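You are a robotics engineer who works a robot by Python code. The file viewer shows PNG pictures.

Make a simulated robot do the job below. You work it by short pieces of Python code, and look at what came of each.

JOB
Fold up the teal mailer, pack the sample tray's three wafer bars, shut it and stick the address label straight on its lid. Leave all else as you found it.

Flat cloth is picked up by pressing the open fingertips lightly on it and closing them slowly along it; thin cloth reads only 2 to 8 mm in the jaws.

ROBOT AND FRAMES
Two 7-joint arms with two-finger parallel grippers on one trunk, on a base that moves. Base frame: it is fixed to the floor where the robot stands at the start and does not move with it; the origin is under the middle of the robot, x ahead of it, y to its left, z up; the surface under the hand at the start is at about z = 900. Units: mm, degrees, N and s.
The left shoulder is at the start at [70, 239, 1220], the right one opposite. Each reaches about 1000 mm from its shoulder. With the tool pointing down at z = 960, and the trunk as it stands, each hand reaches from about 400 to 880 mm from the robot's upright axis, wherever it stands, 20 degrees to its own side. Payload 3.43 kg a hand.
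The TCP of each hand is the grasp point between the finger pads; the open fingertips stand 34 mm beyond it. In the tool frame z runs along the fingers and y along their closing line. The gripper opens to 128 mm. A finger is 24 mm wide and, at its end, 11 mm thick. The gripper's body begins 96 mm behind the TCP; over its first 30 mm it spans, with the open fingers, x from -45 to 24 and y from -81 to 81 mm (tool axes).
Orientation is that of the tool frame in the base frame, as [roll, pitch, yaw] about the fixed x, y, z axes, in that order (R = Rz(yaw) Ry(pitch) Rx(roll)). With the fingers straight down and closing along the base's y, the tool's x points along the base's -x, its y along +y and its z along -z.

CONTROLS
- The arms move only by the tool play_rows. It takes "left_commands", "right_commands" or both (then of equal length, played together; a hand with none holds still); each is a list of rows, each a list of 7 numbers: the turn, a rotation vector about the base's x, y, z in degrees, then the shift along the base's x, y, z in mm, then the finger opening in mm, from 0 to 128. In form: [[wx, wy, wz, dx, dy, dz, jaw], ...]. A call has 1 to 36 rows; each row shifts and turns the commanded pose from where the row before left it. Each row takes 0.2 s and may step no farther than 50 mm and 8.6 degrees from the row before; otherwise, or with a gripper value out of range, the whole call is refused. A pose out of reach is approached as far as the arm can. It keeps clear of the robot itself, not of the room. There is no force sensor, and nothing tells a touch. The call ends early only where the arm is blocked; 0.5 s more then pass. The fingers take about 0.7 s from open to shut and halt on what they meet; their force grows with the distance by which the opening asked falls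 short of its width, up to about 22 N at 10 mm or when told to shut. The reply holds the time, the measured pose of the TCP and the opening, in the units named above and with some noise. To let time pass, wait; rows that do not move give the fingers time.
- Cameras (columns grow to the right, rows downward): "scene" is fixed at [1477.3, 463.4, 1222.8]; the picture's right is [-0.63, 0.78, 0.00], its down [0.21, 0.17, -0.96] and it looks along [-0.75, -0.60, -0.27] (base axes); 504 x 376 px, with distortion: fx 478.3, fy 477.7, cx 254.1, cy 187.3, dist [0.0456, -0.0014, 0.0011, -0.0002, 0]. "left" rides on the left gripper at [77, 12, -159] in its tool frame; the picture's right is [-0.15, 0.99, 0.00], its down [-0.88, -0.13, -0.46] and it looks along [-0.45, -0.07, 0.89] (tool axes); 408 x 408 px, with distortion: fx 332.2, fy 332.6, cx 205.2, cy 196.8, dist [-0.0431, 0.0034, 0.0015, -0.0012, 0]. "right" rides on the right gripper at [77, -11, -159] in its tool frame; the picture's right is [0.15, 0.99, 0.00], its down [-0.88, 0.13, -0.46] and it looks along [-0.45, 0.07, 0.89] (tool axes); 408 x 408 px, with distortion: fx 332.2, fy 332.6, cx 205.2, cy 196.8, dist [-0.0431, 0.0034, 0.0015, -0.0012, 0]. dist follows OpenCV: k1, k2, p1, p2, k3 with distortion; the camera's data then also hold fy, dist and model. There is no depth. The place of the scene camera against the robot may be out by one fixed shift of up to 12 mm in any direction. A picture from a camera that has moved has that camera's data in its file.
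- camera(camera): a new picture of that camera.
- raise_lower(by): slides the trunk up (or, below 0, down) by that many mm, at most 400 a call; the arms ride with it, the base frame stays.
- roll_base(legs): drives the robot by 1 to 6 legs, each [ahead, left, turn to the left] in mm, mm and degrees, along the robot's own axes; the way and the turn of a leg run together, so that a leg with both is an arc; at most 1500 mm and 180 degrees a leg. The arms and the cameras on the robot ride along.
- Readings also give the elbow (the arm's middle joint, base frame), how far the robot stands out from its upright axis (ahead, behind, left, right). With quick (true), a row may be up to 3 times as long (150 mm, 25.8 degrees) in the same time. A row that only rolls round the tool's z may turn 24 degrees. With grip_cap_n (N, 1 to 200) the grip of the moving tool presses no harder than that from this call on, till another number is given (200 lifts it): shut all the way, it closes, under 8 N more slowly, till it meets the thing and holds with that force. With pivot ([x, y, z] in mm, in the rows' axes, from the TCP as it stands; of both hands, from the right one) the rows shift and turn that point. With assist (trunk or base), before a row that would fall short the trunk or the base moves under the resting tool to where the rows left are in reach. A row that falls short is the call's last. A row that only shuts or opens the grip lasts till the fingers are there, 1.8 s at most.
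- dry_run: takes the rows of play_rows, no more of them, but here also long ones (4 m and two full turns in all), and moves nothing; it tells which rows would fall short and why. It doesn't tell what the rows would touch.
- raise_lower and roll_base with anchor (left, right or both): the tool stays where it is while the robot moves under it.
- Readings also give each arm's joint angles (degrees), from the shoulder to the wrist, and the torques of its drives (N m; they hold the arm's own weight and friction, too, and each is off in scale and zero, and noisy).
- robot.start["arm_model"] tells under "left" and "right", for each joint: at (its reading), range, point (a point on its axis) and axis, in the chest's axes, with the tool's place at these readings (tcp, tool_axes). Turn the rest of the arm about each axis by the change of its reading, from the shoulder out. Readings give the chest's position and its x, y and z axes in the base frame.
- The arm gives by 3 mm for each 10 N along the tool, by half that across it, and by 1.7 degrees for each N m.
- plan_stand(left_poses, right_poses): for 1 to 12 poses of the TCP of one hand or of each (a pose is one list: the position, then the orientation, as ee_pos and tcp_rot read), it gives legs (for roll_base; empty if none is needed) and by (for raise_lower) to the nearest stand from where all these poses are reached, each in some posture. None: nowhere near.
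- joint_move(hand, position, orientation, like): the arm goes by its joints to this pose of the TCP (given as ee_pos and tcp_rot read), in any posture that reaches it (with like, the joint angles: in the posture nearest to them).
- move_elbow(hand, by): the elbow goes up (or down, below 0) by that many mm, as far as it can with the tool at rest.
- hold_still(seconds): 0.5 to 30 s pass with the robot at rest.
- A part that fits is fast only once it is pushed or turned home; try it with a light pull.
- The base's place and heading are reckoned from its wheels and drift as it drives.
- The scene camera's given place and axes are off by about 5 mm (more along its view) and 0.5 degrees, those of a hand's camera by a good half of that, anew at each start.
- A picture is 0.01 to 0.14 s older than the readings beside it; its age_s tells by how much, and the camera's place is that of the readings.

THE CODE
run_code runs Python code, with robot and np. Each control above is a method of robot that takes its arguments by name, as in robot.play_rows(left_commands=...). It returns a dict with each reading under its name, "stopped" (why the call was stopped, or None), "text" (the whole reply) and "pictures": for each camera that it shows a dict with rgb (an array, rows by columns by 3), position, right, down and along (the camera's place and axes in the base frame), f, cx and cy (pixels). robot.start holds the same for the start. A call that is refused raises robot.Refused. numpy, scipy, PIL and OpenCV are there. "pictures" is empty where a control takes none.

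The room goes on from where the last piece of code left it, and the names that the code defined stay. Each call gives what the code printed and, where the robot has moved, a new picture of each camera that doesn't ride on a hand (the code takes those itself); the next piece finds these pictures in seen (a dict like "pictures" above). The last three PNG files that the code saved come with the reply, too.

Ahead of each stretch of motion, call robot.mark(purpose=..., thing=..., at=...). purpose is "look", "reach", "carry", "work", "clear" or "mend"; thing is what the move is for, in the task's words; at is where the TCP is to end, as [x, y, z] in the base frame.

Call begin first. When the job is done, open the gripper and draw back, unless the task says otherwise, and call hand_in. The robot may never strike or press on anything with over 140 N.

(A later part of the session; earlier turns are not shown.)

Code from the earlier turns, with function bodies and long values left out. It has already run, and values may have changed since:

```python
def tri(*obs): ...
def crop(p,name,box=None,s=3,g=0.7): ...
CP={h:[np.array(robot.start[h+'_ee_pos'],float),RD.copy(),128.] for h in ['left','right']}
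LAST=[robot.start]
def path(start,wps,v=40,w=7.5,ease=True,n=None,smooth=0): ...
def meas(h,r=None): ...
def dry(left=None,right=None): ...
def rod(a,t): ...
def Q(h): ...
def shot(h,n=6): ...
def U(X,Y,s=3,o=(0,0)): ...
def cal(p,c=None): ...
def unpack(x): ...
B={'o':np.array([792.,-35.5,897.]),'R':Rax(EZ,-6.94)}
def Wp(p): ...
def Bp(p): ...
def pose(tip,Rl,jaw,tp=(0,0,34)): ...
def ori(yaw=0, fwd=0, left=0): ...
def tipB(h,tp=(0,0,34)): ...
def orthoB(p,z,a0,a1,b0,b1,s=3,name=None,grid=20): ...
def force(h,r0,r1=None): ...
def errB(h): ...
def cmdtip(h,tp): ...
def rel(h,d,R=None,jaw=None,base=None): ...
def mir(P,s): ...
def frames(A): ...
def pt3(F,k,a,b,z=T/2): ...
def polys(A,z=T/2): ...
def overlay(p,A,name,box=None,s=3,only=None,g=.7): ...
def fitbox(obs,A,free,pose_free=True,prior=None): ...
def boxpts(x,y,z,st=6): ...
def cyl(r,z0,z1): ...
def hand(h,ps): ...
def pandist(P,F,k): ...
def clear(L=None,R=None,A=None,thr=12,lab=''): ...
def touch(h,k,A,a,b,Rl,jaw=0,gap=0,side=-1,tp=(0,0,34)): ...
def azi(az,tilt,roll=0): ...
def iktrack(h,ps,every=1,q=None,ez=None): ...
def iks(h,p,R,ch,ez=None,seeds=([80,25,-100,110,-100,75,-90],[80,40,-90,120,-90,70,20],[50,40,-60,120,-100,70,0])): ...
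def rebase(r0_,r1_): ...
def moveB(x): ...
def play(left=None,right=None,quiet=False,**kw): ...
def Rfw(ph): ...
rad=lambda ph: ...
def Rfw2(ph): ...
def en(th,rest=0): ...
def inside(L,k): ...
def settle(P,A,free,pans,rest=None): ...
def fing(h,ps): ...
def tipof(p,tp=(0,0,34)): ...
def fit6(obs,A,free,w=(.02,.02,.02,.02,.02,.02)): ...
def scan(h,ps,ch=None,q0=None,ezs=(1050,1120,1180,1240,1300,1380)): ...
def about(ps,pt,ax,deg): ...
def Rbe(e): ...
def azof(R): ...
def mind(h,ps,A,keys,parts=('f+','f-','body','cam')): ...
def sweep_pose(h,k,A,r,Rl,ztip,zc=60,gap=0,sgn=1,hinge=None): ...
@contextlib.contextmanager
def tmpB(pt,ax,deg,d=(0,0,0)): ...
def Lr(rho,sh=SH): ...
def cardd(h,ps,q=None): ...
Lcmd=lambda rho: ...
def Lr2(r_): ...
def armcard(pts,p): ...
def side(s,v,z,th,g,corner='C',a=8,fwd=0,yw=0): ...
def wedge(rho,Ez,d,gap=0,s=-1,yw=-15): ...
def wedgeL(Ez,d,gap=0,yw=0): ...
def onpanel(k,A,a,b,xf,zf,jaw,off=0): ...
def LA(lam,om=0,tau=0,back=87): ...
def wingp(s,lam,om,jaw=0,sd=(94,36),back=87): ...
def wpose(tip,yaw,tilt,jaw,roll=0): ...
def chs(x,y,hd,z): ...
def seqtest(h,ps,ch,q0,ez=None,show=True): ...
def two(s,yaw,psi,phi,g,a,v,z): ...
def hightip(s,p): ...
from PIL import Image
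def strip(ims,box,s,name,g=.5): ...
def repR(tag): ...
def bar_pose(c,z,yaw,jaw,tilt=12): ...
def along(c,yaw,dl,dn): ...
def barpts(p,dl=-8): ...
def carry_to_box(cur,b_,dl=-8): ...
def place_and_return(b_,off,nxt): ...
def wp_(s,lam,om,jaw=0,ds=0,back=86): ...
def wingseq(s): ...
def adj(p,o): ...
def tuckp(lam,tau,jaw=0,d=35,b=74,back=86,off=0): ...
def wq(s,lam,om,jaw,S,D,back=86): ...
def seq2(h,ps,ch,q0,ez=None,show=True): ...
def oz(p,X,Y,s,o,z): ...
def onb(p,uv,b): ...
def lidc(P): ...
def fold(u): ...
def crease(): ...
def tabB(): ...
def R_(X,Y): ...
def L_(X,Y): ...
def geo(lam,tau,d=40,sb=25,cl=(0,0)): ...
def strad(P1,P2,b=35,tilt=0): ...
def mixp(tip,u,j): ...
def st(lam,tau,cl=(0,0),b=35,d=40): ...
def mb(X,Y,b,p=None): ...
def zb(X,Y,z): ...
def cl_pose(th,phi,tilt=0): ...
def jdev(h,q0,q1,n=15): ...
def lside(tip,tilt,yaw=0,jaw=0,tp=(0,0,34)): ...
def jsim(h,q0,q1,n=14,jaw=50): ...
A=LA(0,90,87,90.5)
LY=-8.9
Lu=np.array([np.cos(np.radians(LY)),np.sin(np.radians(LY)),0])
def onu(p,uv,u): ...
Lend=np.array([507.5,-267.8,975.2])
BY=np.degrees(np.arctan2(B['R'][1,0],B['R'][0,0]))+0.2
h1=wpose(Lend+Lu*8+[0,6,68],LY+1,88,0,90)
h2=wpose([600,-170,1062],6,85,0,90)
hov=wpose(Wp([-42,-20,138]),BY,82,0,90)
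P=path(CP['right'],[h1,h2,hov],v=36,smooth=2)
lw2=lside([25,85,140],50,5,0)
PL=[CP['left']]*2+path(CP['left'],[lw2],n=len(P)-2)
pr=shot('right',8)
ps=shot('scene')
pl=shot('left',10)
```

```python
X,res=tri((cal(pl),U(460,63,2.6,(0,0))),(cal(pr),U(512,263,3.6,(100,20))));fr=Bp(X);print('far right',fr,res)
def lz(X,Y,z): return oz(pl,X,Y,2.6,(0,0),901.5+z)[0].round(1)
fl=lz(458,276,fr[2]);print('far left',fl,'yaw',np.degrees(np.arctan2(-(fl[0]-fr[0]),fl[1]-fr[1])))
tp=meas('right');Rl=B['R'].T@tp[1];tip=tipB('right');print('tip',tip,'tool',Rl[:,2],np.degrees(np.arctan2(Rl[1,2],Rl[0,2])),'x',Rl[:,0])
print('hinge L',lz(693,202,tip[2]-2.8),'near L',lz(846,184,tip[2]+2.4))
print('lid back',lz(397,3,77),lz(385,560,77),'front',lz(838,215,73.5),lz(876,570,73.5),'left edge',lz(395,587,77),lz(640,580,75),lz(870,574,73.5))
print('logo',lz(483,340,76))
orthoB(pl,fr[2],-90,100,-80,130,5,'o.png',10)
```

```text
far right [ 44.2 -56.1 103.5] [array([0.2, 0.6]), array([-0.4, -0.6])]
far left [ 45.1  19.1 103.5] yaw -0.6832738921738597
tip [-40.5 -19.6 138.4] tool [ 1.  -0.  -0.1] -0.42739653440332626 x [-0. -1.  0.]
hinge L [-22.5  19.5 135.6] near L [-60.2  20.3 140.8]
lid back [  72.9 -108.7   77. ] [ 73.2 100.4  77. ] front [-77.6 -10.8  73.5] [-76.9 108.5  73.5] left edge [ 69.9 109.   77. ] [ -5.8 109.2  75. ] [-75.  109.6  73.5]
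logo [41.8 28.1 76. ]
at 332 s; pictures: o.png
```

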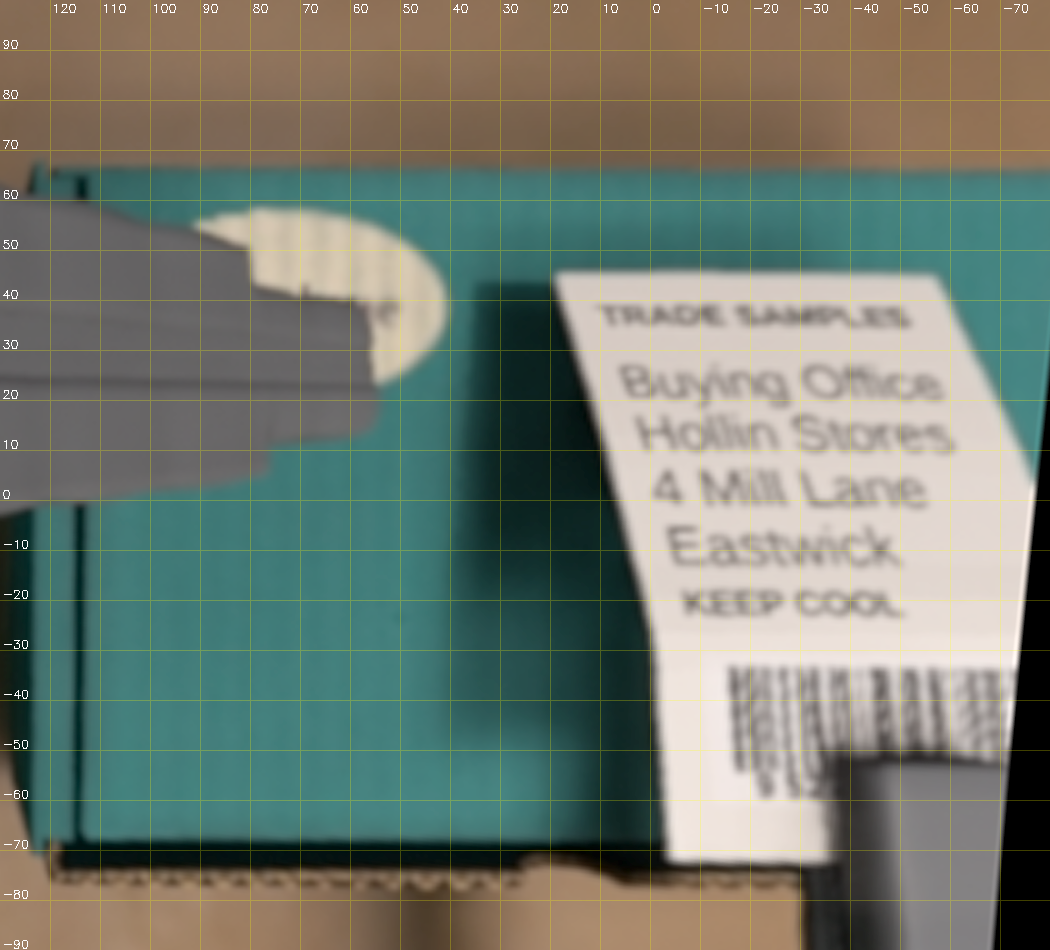

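```python
eo=np.array([-42,-20,138])-tipB('right')
def lab(a,z,tl,jaw=0,b=-22): return wpose(Wp(np.array([a,b,z])+eo),BY+0.45,tl,jaw)  if False else wpose(Wp(np.array([a,b,z])+eo),BY+0.45,tl,jaw,90)
d1=lab(-31,114.5,82)
lw3=lside([38,40,118],50,5,0)
clear(lw3,d1,A,15); clear(lside([40,-15,80],50,5),lab(-39.3,87,76),A,8)
play(right=path(CP['right'],[d1],n=4),left=path(CP['left'],[lw3],n=4))
pr=shot('right',8);pl=shot('left',10);print(tipB('right'))
crop(pr,'r.png',(100,20,340,300),3.6,.6)
orthoB(pl,79,-90,100,-90,130,5,'o.png',10)
```

```text
hands:71
 l.f+-lid:0 l.f--lid:0 r.f+-front:4 r.f+-lid:0 r.f+-tuck:7 hands:63
left pos [ 786.1    2.5 1046.9] err [-0.4 -0.6  1.4] rot err [ 0.1 -0.  -0. ] gap 0.0 q [  80   18 -106   66  -70   32  -33] elbow [ 509  372 1355]
right pos [ 710.6 -104.5 1018.4] err [ 1.2  0.4 -1.9] rot err [-0.1 -0.1 -0.4] gap 0.0 q [  54   37 -101   98  -46  -56   26] elbow [ 357 -430 1218]
clock 334.3 stopped None chest [23.2, 51.3, 1440.1]
[-31.2 -22.6 112.2]
at 334 s; pictures: scene, r.png, o.png
```

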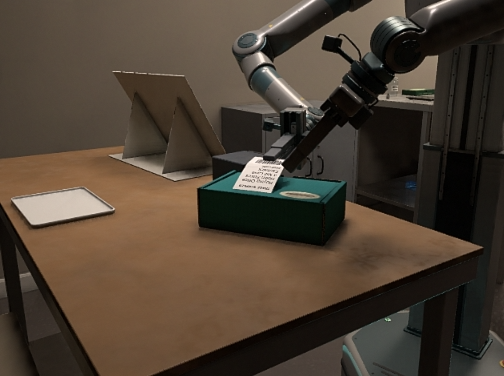

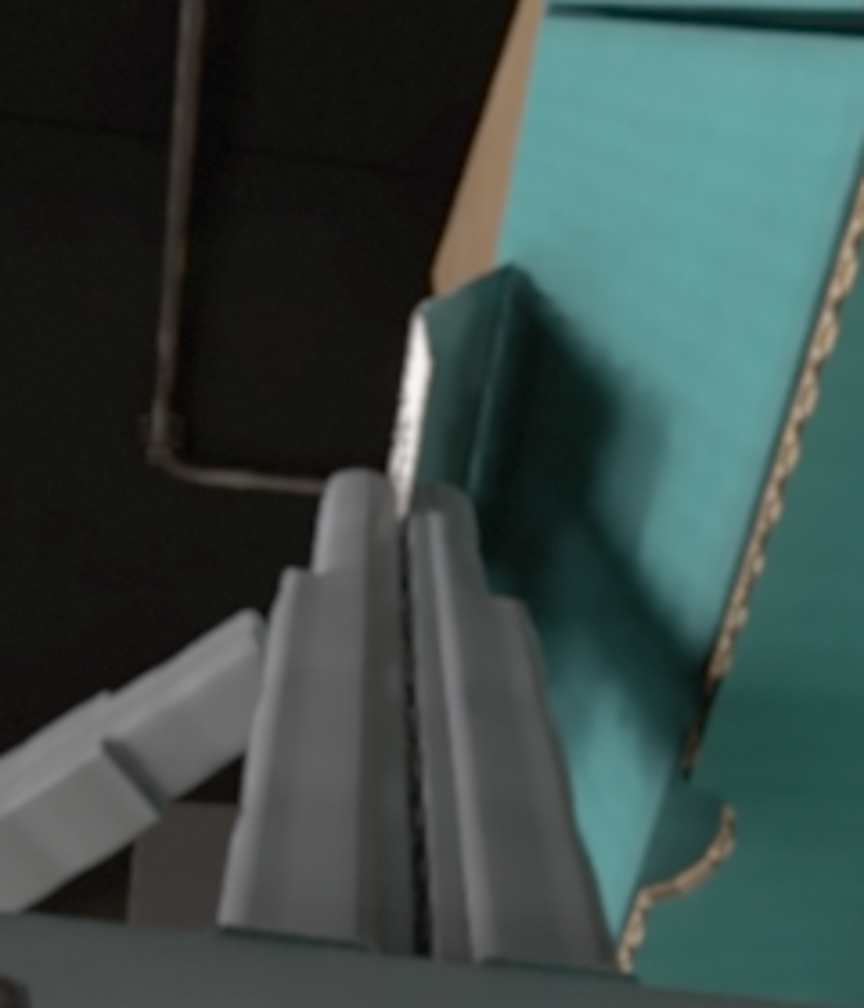

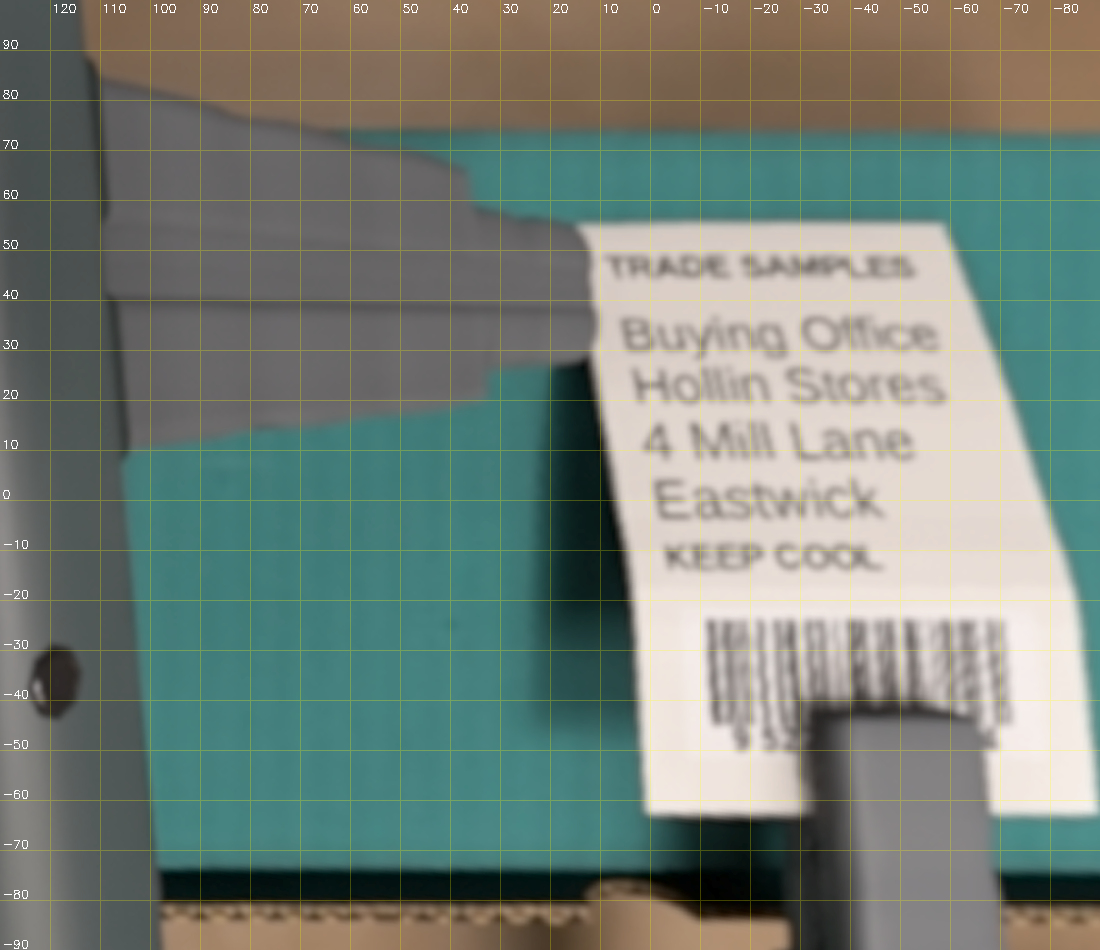

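```python
eo=eo+np.array([0.2,0,1.6])
def lay(z,tl):
    hz=z-17.7*np.cos(np.radians(tl)); ha=53.7-np.sqrt(75**2-(hz-76.9)**2); return lab(ha-17.7*np.sin(np.radians(tl)),z,tl)
PRr=[lay(z,tl) for z,tl in((108,81.3),(101,79.6),(94,78),(89.5,76.7),(88,76.3))]
TPl=(-12,0,34)
def lpress(a,b,z): return lside([a,b,z],50,5,0,TPl)
PLl=path(CP['left'],[lpress(40,-12,92),lpress(40,-17,85)],n=5)
r0=LAST[0]; play(right=PRr,left=PLl); print(tipB('right'),tipB('left',TPl),force('right',r0))
pr=shot('right',8);pl=shot('left',10)
crop(pr,'r.png',(100,20,340,300),3.6,.6)
orthoB(pl,78,-90,100,-110,110,5,'o.png',10)
```

```text
left pos [ 808.4  -62.  1024.5] err [ 2.2 -1.9  4.2] rot err [ 0.1 -0.  -0. ] gap 0.0 q [  75    7 -102   50  -67   35  -40] elbow [ 513  291 1326]
right pos [ 703.4 -105.2  995.3] err [ 0.1  1.3 -3.5] rot err [-0.2 -0.1 -0.3] gap 0.0 q [  55   37 -103   98  -39  -54   23] elbow [ 360 -432 1227]
clock 336.5 stopped None chest [24.1, 50.6, 1439.5]
[-39.  -21.4  85.8] [ 41.7 -19.4  89.2] [ 0.1  0.9 -0.5]
at 337 s; pictures: scene, r.png, o.png
```

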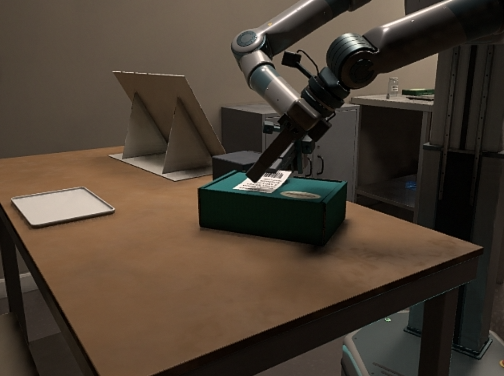

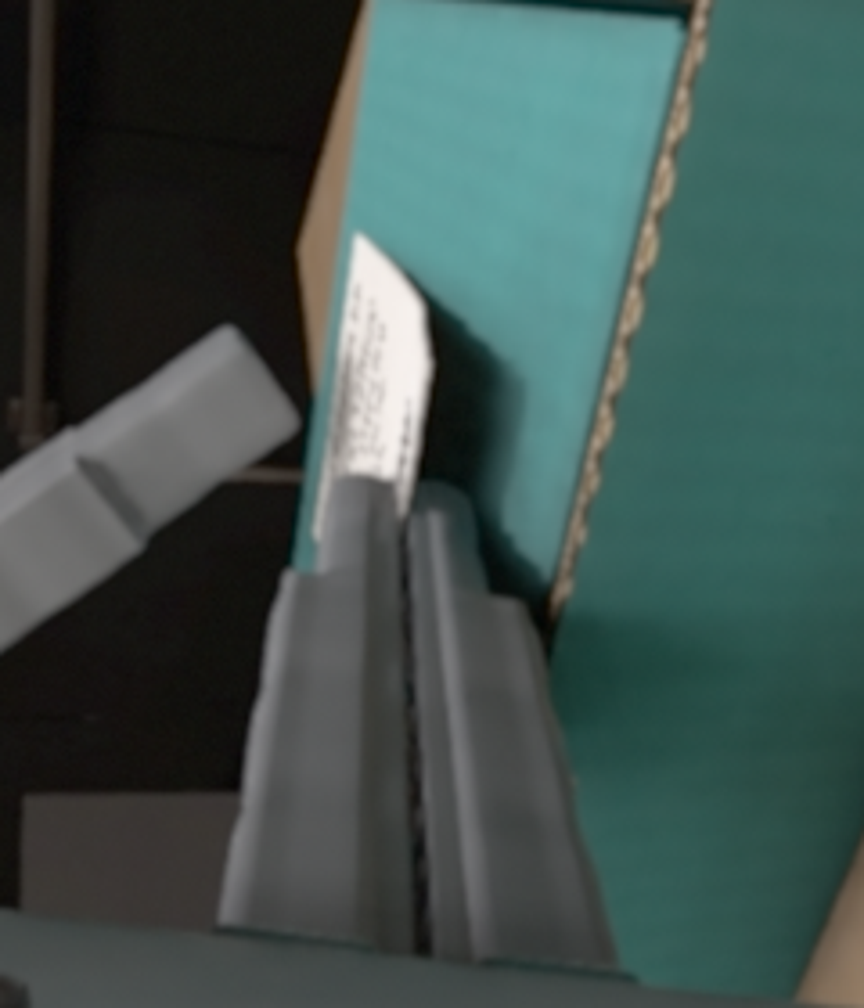

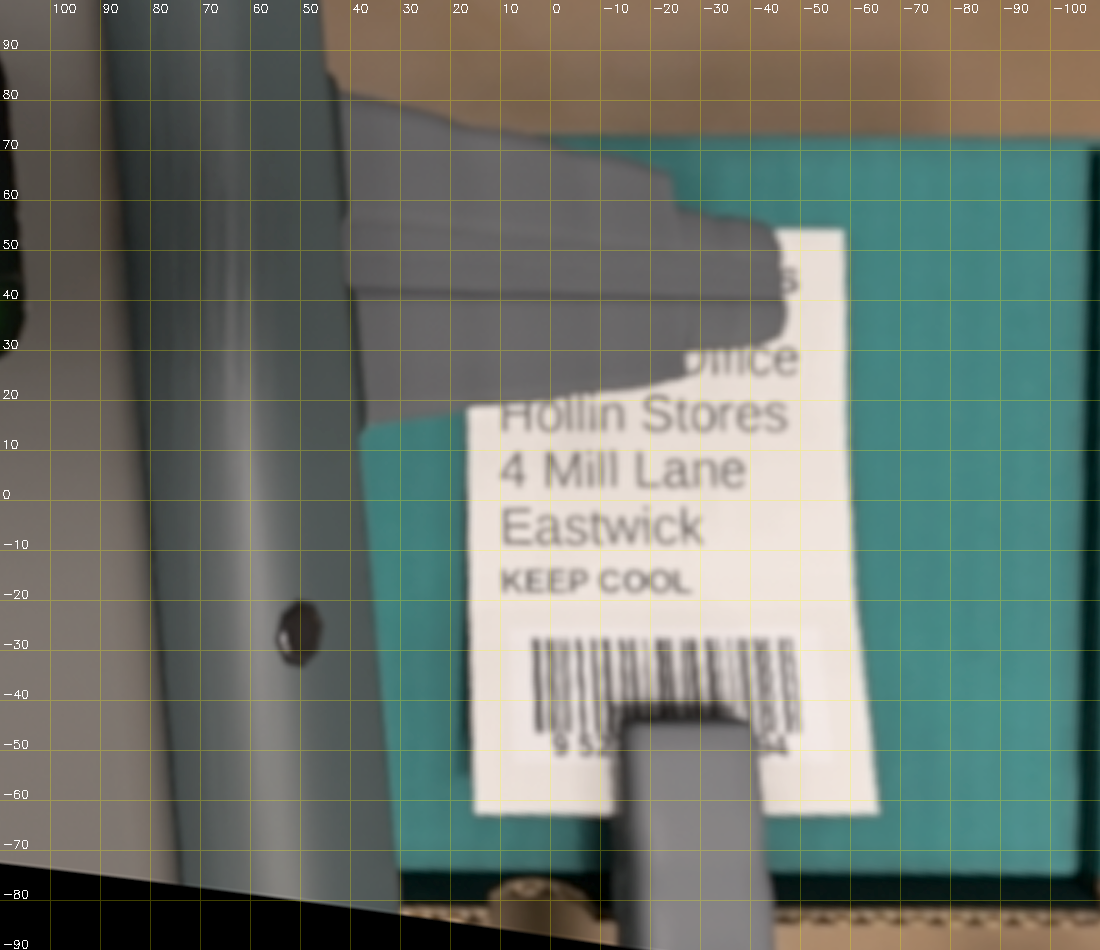

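```python
robot.mark(purpose='work',thing='press the address label onto the lid',at=lpress(40,-17,72)[0].round().tolist())
r0=LAST[0]
play(left=[lpress(39,-17,78),lpress(39,-17,73),lpress(39,-17,70.5)],quiet=True); print(tipB('left',TPl),errB('left'),force('left',r0))
pr1=shot('right',6)
c0=CP['right']; o1=[c0[0]+[0,0,4.2],c0[1],8]
zax=c0[1][:,2]
o2=[o1[0]-zax*12+[0,0,-1],c0[1],9]; o3=[o1[0]-zax*32+[0,0,-2],c0[1],9]
robot.mark(purpose='clear',thing='address label',at=o3[0].round().tolist())
play(right=[o1,o1,o2,o3]); print(tipB('left',TPl),tipB('right'))
pr=shot('right',8);pl=shot('left',10)
strip([pr1,pr],(100,20,340,300),2.9,'r.png',.6)
orthoB(pl,76,-90,100,-110,110,5,'o.png',10)
```

```text
[ 40.7 -18.9  76.3] [ 1.6 -1.8  5.7] [ 0.3 -1.8 -6.5]
left pos [ 806.9  -61.5 1011.1] err [ 1.7 -1.2  5.3] rot err [-0.  -0.2 -0.1] gap 0.0 q [  74    6 -101   48  -67   35  -42] elbow [ 511  289 1313]
right pos [ 671.1 -114.8 1006.8] err [-2.2  0.  -1.7] rot err [-0.1 -0.  -0.3] gap 8.4 q [  54   40 -103  104  -40  -57   21] elbow [ 345 -451 1229]
clock 338.9 stopped None chest [23.2, 50.2, 1438.7]
[ 40.4 -18.6  75.9] [-72.7 -22.4  97.2]
at 339 s; pictures: scene, r.png, o.png
```

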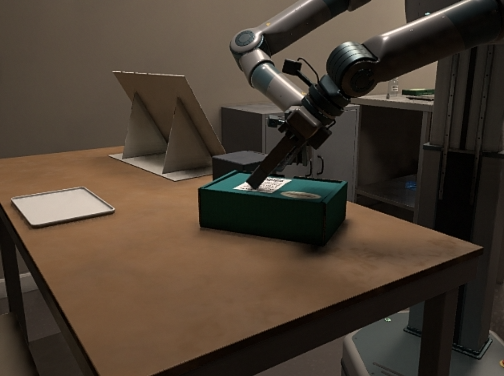

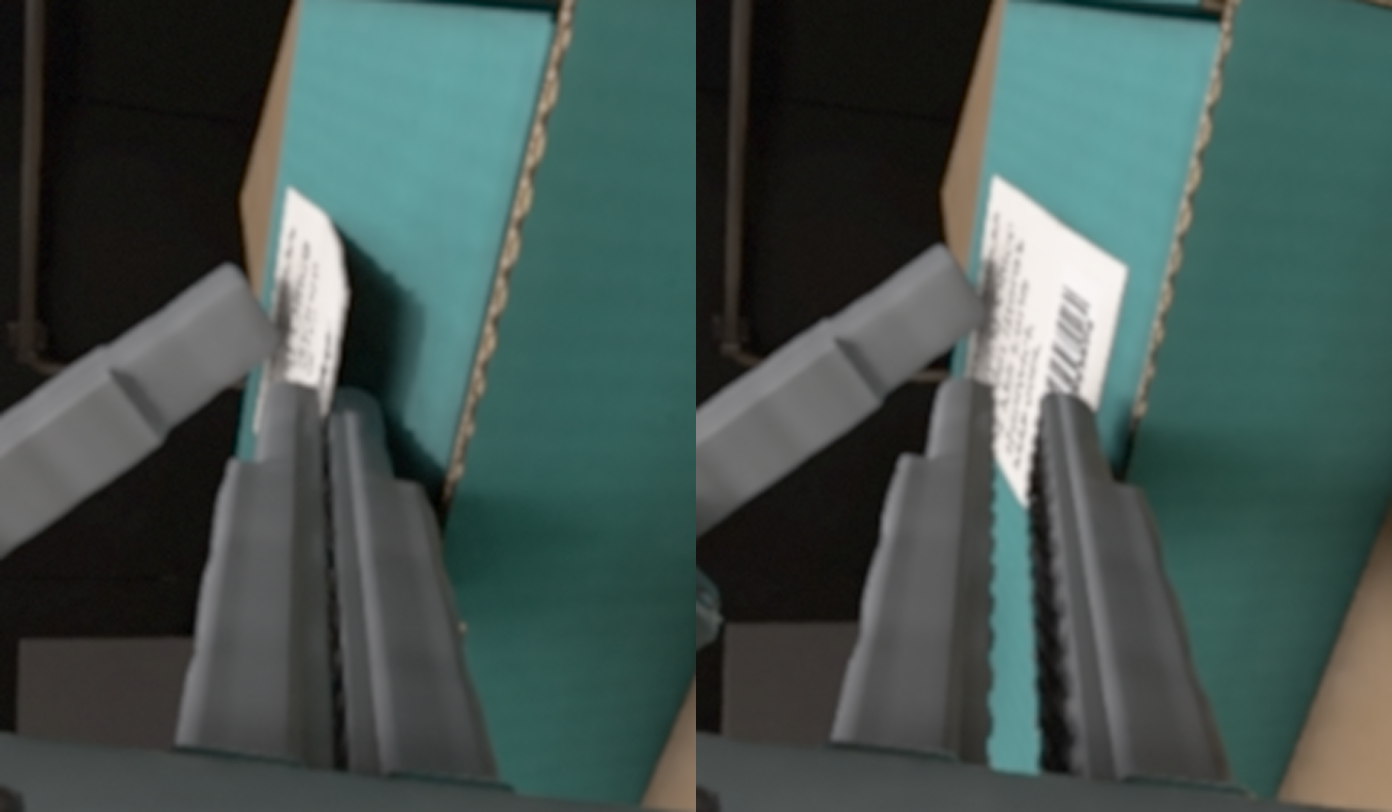

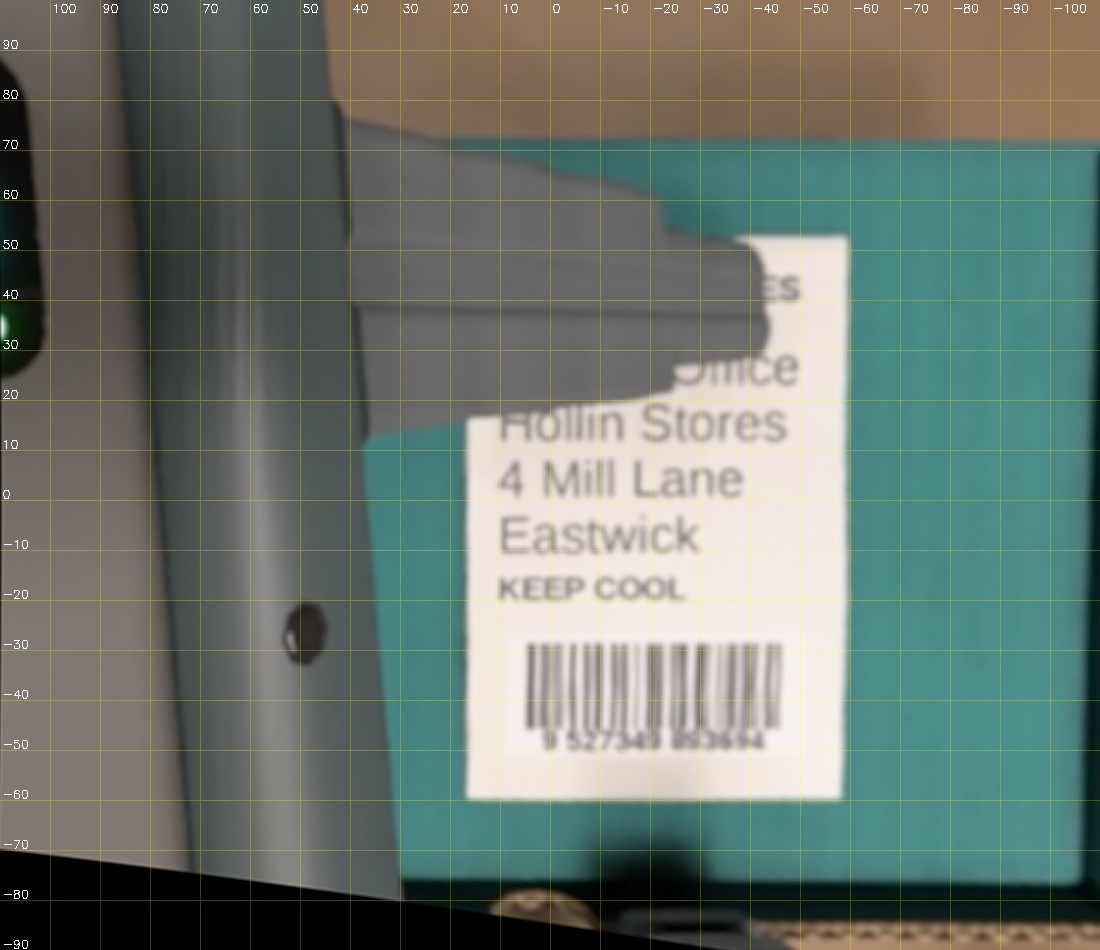

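```python
rc=[CP['right'][0]-zax*75+[0,8,45],CP['right'][1],60]
PRr=path(CP['right'],[rc],n=5)
for p in PRr: clear(None,p,A,20)
robot.mark(purpose='work',thing='press the address label onto the lid',at=lpress(8,-19,68)[0].round().tolist())
play(left=[lpress(39,-17,68),lpress(39,-17,67),lpress(39,-17,67)],right=PRr[:3],quiet=True); print(tipB('left',TPl),errB('left'),force('left',r0))
play(left=[lpress(38,-18,79),lpress(22,-19,82),lpress(9,-20,77),lpress(8,-20,70),lpress(8,-20,66.5),lpress(8,-20,66.5)],right=PRr[3:]); print(tipB('left',TPl),errB('left'),force('left',r0))
pr=shot('right',8);pl=shot('left',10);ps=shot('scene')
crop(pr,'r.png',(100,20,340,300),3.6,.6)
orthoB(pl,75,-90,100,-110,110,5,'o.png',10)
crop(ps,'s.png',(180,130,400,260),5.5,.5)
```

```text
r.f+-front:13 r.f+-lid:16 r.f+-tuck:16
 
 
 
 
[ 40.3 -18.6  75.8] [ 1.3 -1.4  8.7] [  3.1  -2.6 -11.8]
left pos [ 778.9  -71.7 1008.8] err [ 2.9 -0.5  7. ] rot err [-0.1 -0.5  0.1] gap 0.0 q [  76    8 -106   57  -71   29  -31] elbow [ 512  299 1326]
right pos [ 604.3 -127.1 1069.6] err [ 1.2 -0.7 -1.7] rot err [ 0.1 -0.2 -0.3] gap 59.8 q [  56   47 -105  122  -37  -66   14] elbow [ 319 -495 1254]
clock 341.8 stopped None chest [23.0, 50.5, 1438.9]
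[ 11.  -21.4  73.6] [ 2.7 -1.2  7. ] [ -0.2  -2.8 -11.6]
at 342 s; pictures: scene, r.png, o.png, s.png
```

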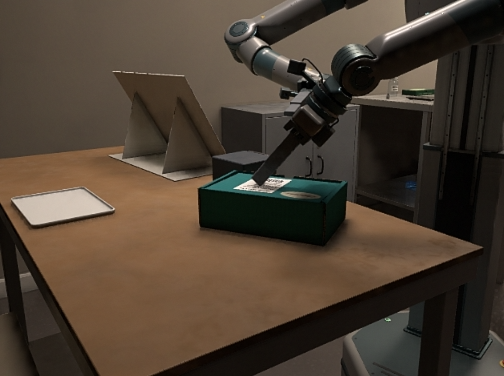

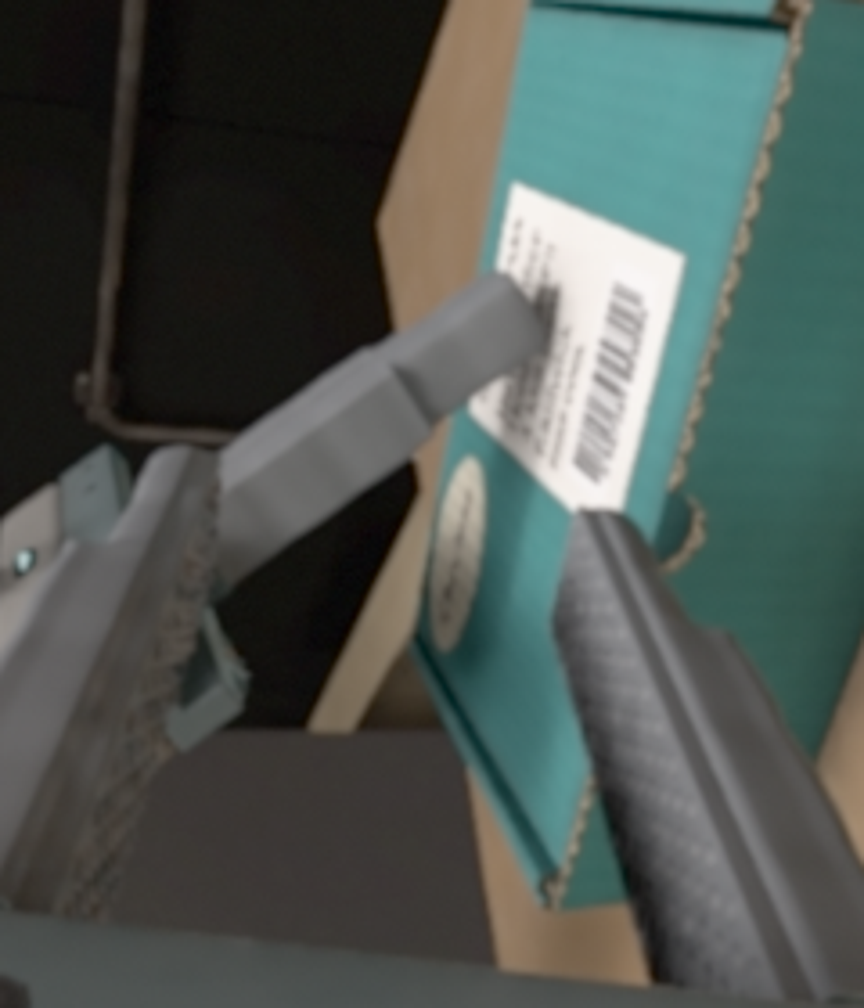

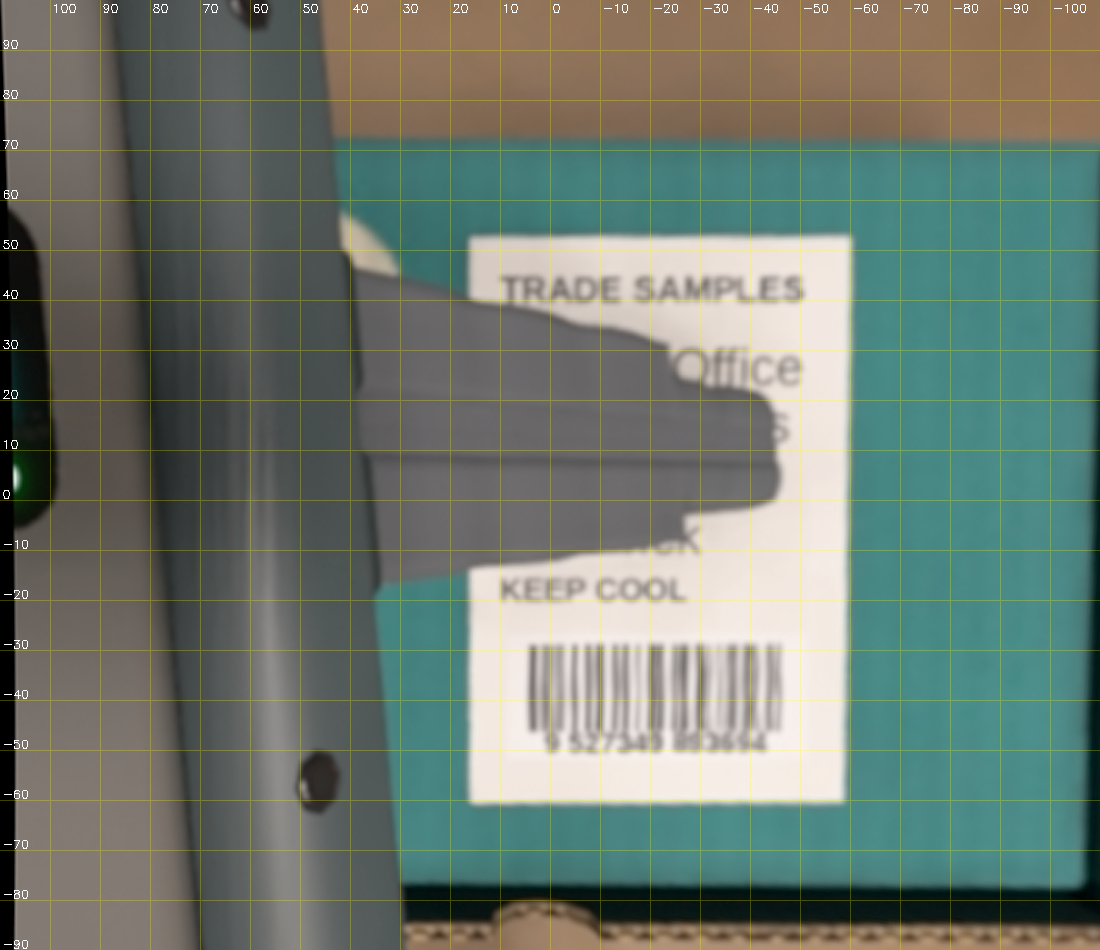

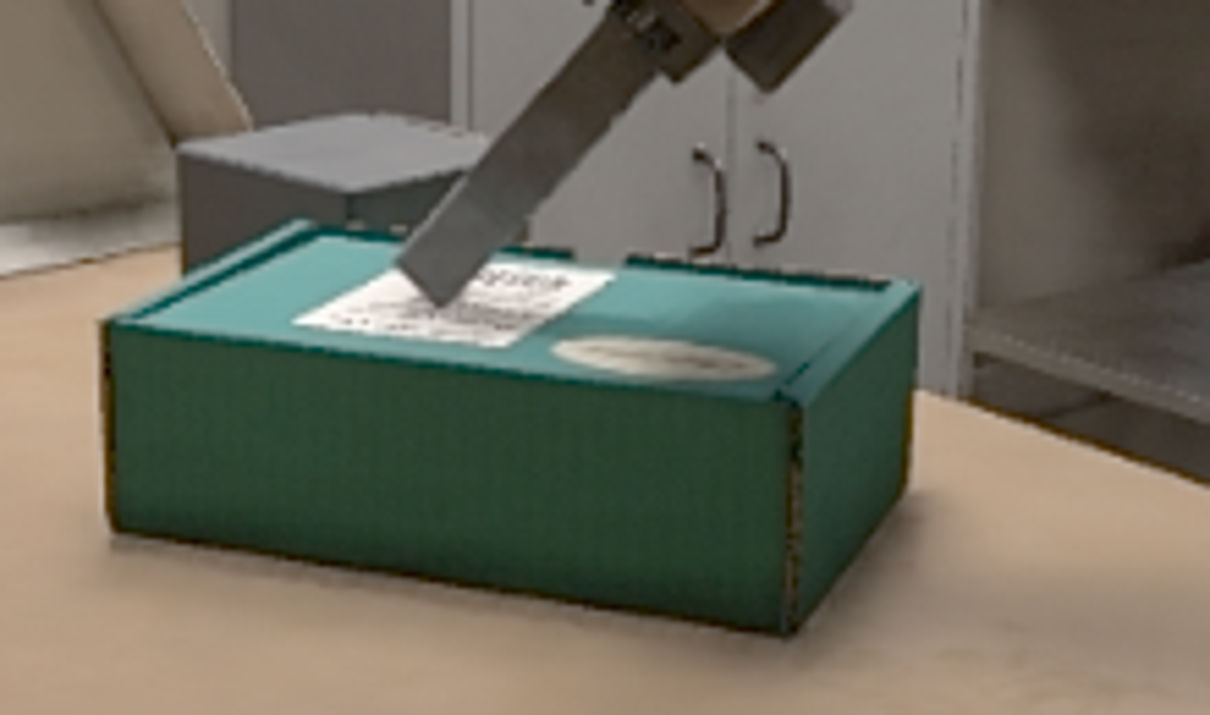

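```python
robot.mark(purpose='work',thing='press the address label onto the lid',at=lpress(-40,-20,65)[0].round().tolist())
play(left=[lpress(6,-20,77),lpress(-18,-20,81),lpress(-41,-20,76),lpress(-44,-20,69),lpress(-44,-20,65),lpress(-44,-20,65)],quiet=True); print(tipB('left',TPl),errB('left'),force('left',r0))
pl1=shot('left',8)
play(left=[lpress(-40,-20,65.4),lpress(-36,-20,65.8)],quiet=True); print(tipB('left',TPl),errB('left'),force('left',r0))
pl=shot('left',8)
a=orthoB(pl1,73,-95,70,-120,40,4.5,None,10);b=orthoB(pl,73,-95,70,-120,40,4.5,None,10)
Image.fromarray(np.hstack([a,b])).save('o.png')
```

```text
[-42.  -19.3  72.8] [1.7 0.9 7.7] [  1.   -4.9 -14.9]
[-37.5 -20.4  73.5] [-1.4 -0.2  7.6] [  6.1  -5.2 -14.2]
at 344 s; pictures: scene, o.png
```

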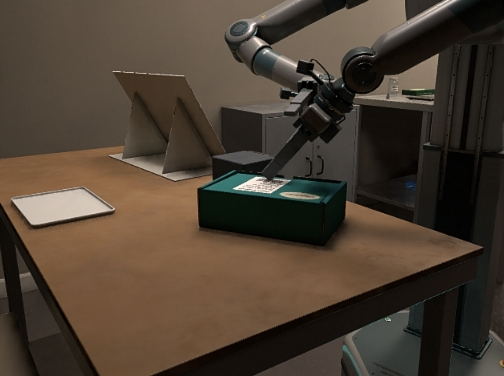

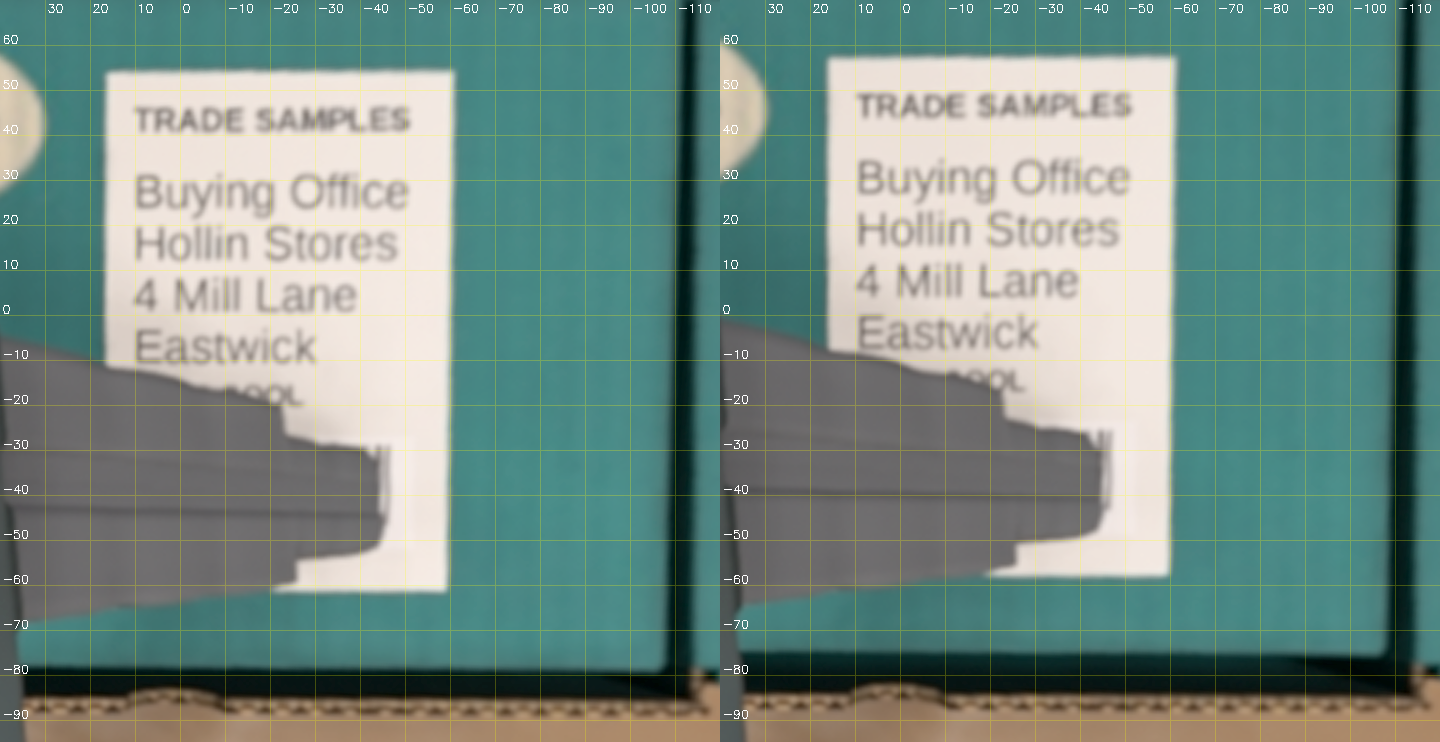

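```python
play(left=[lpress(-42,-20,66.5),lpress(-48,-20,67.5),lpress(-53,-20,68)],quiet=True); print(tipB('left',TPl),errB('left'),force('left',r0))
pl2=shot('left',8)
a=orthoB(pl1,73,-100,70,-120,40,4.5,None,10);b=orthoB(pl2,73,-100,70,-120,40,4.5,None,10)
Image.fromarray(np.hstack([a,b])).save('o.png')
```

```text
[-50.6 -20.9  72.2] [ 2.2 -0.8  4.1] [ 0.9 -5.4 -9. ]
at 345 s; pictures: scene, o.png
```

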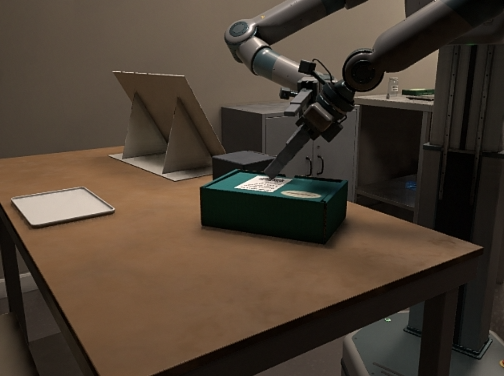

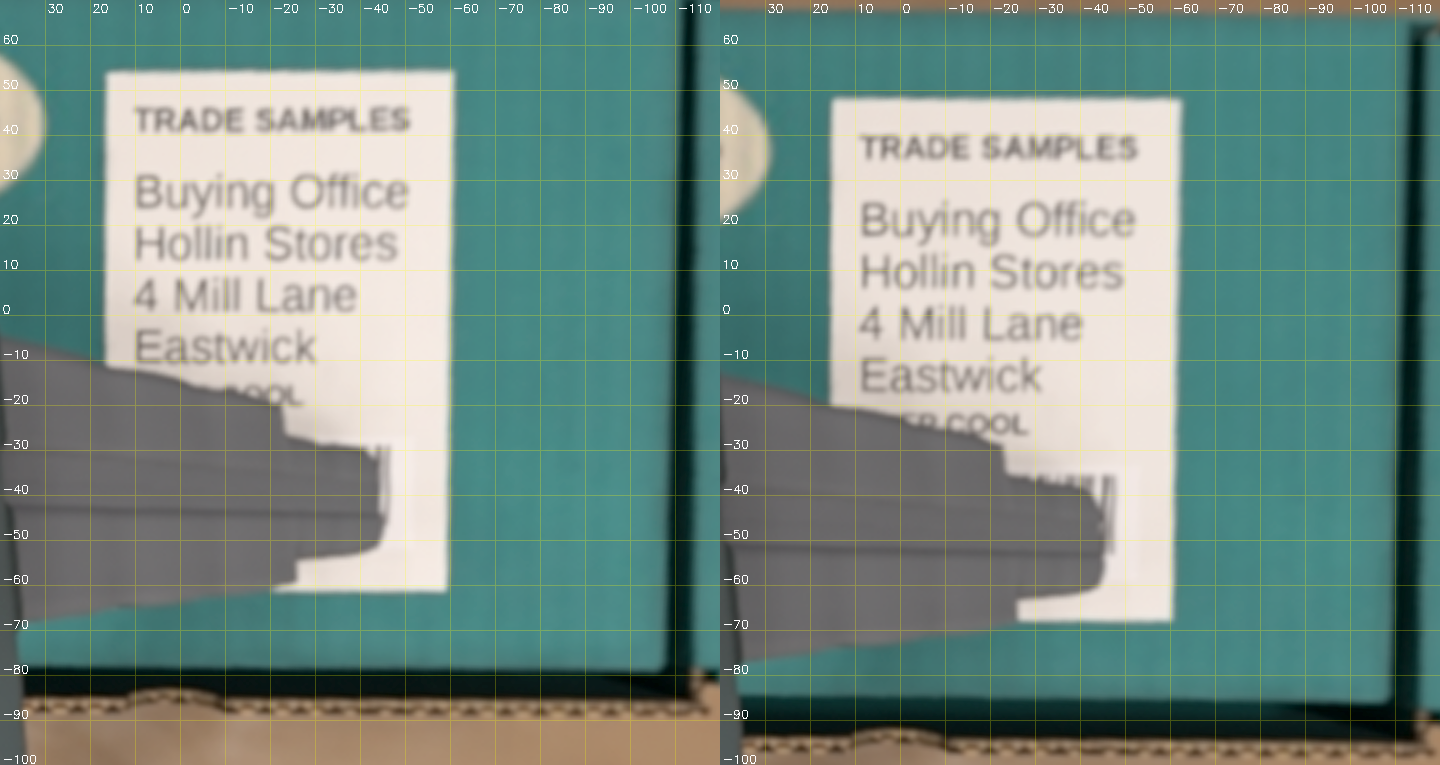

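```python
lu=rel('left',[0,2,18]); lf=lside([-25,150,205],45,5,90)
rf=[CP['right'][0]+np.array([-35,-5,25]),CP['right'][1],90]
PLl=path(CP['left'],[lu,lf],v=40); PRr=path(CP['right'],[rf],n=4)
iktrack('right',PRr,9); iktrack('left',PLl,9)
robot.mark(purpose='clear',thing='shut and labelled mailer',at=lf[0].round().tolist())
play(left=PLl,right=PRr)
ps=shot('scene',10);pl=shot('left',10);pr=shot('right',8)
crop(ps,'s.png',None,2.6,.6);crop(pl,'l.png',None,2.6,.7);crop(pr,'r.png',None,2.6,.6)
```

```text
r 0 e0 [  56   48 -105  123  -37  -65   14] [ 318 -498 1256]
r 3 e0 [  55   50 -105  130  -37  -68   11] [ 305 -510 1261]
l 0 e0 [  84   10 -120   74  -82   19   -7] [ 524  313 1375]
l 6 e0 [  90   38 -113   97  -78   23  -19] [ 466  511 1429]
left pos [ 697.8   94.9 1134.6] err [ 1.3 -0.4  4.1] rot err [ 0.3 -0.2 -0.2] gap 89.3 q [  92   38 -115   98  -77   22  -19] elbow [ 466  507 1440]
right pos [ 568.9 -132.8 1093.8] err [ 0.8 -1.4 -2.5] rot err [-0.3 -0.1 -0.3] gap 89.5 q [  55   50 -105  130  -37  -69   11] elbow [ 303 -509 1260]
clock 347.7 stopped None chest [24.2, 50.8, 1440.4]
at 348 s; pictures: scene, s.png, l.png, r.png
```

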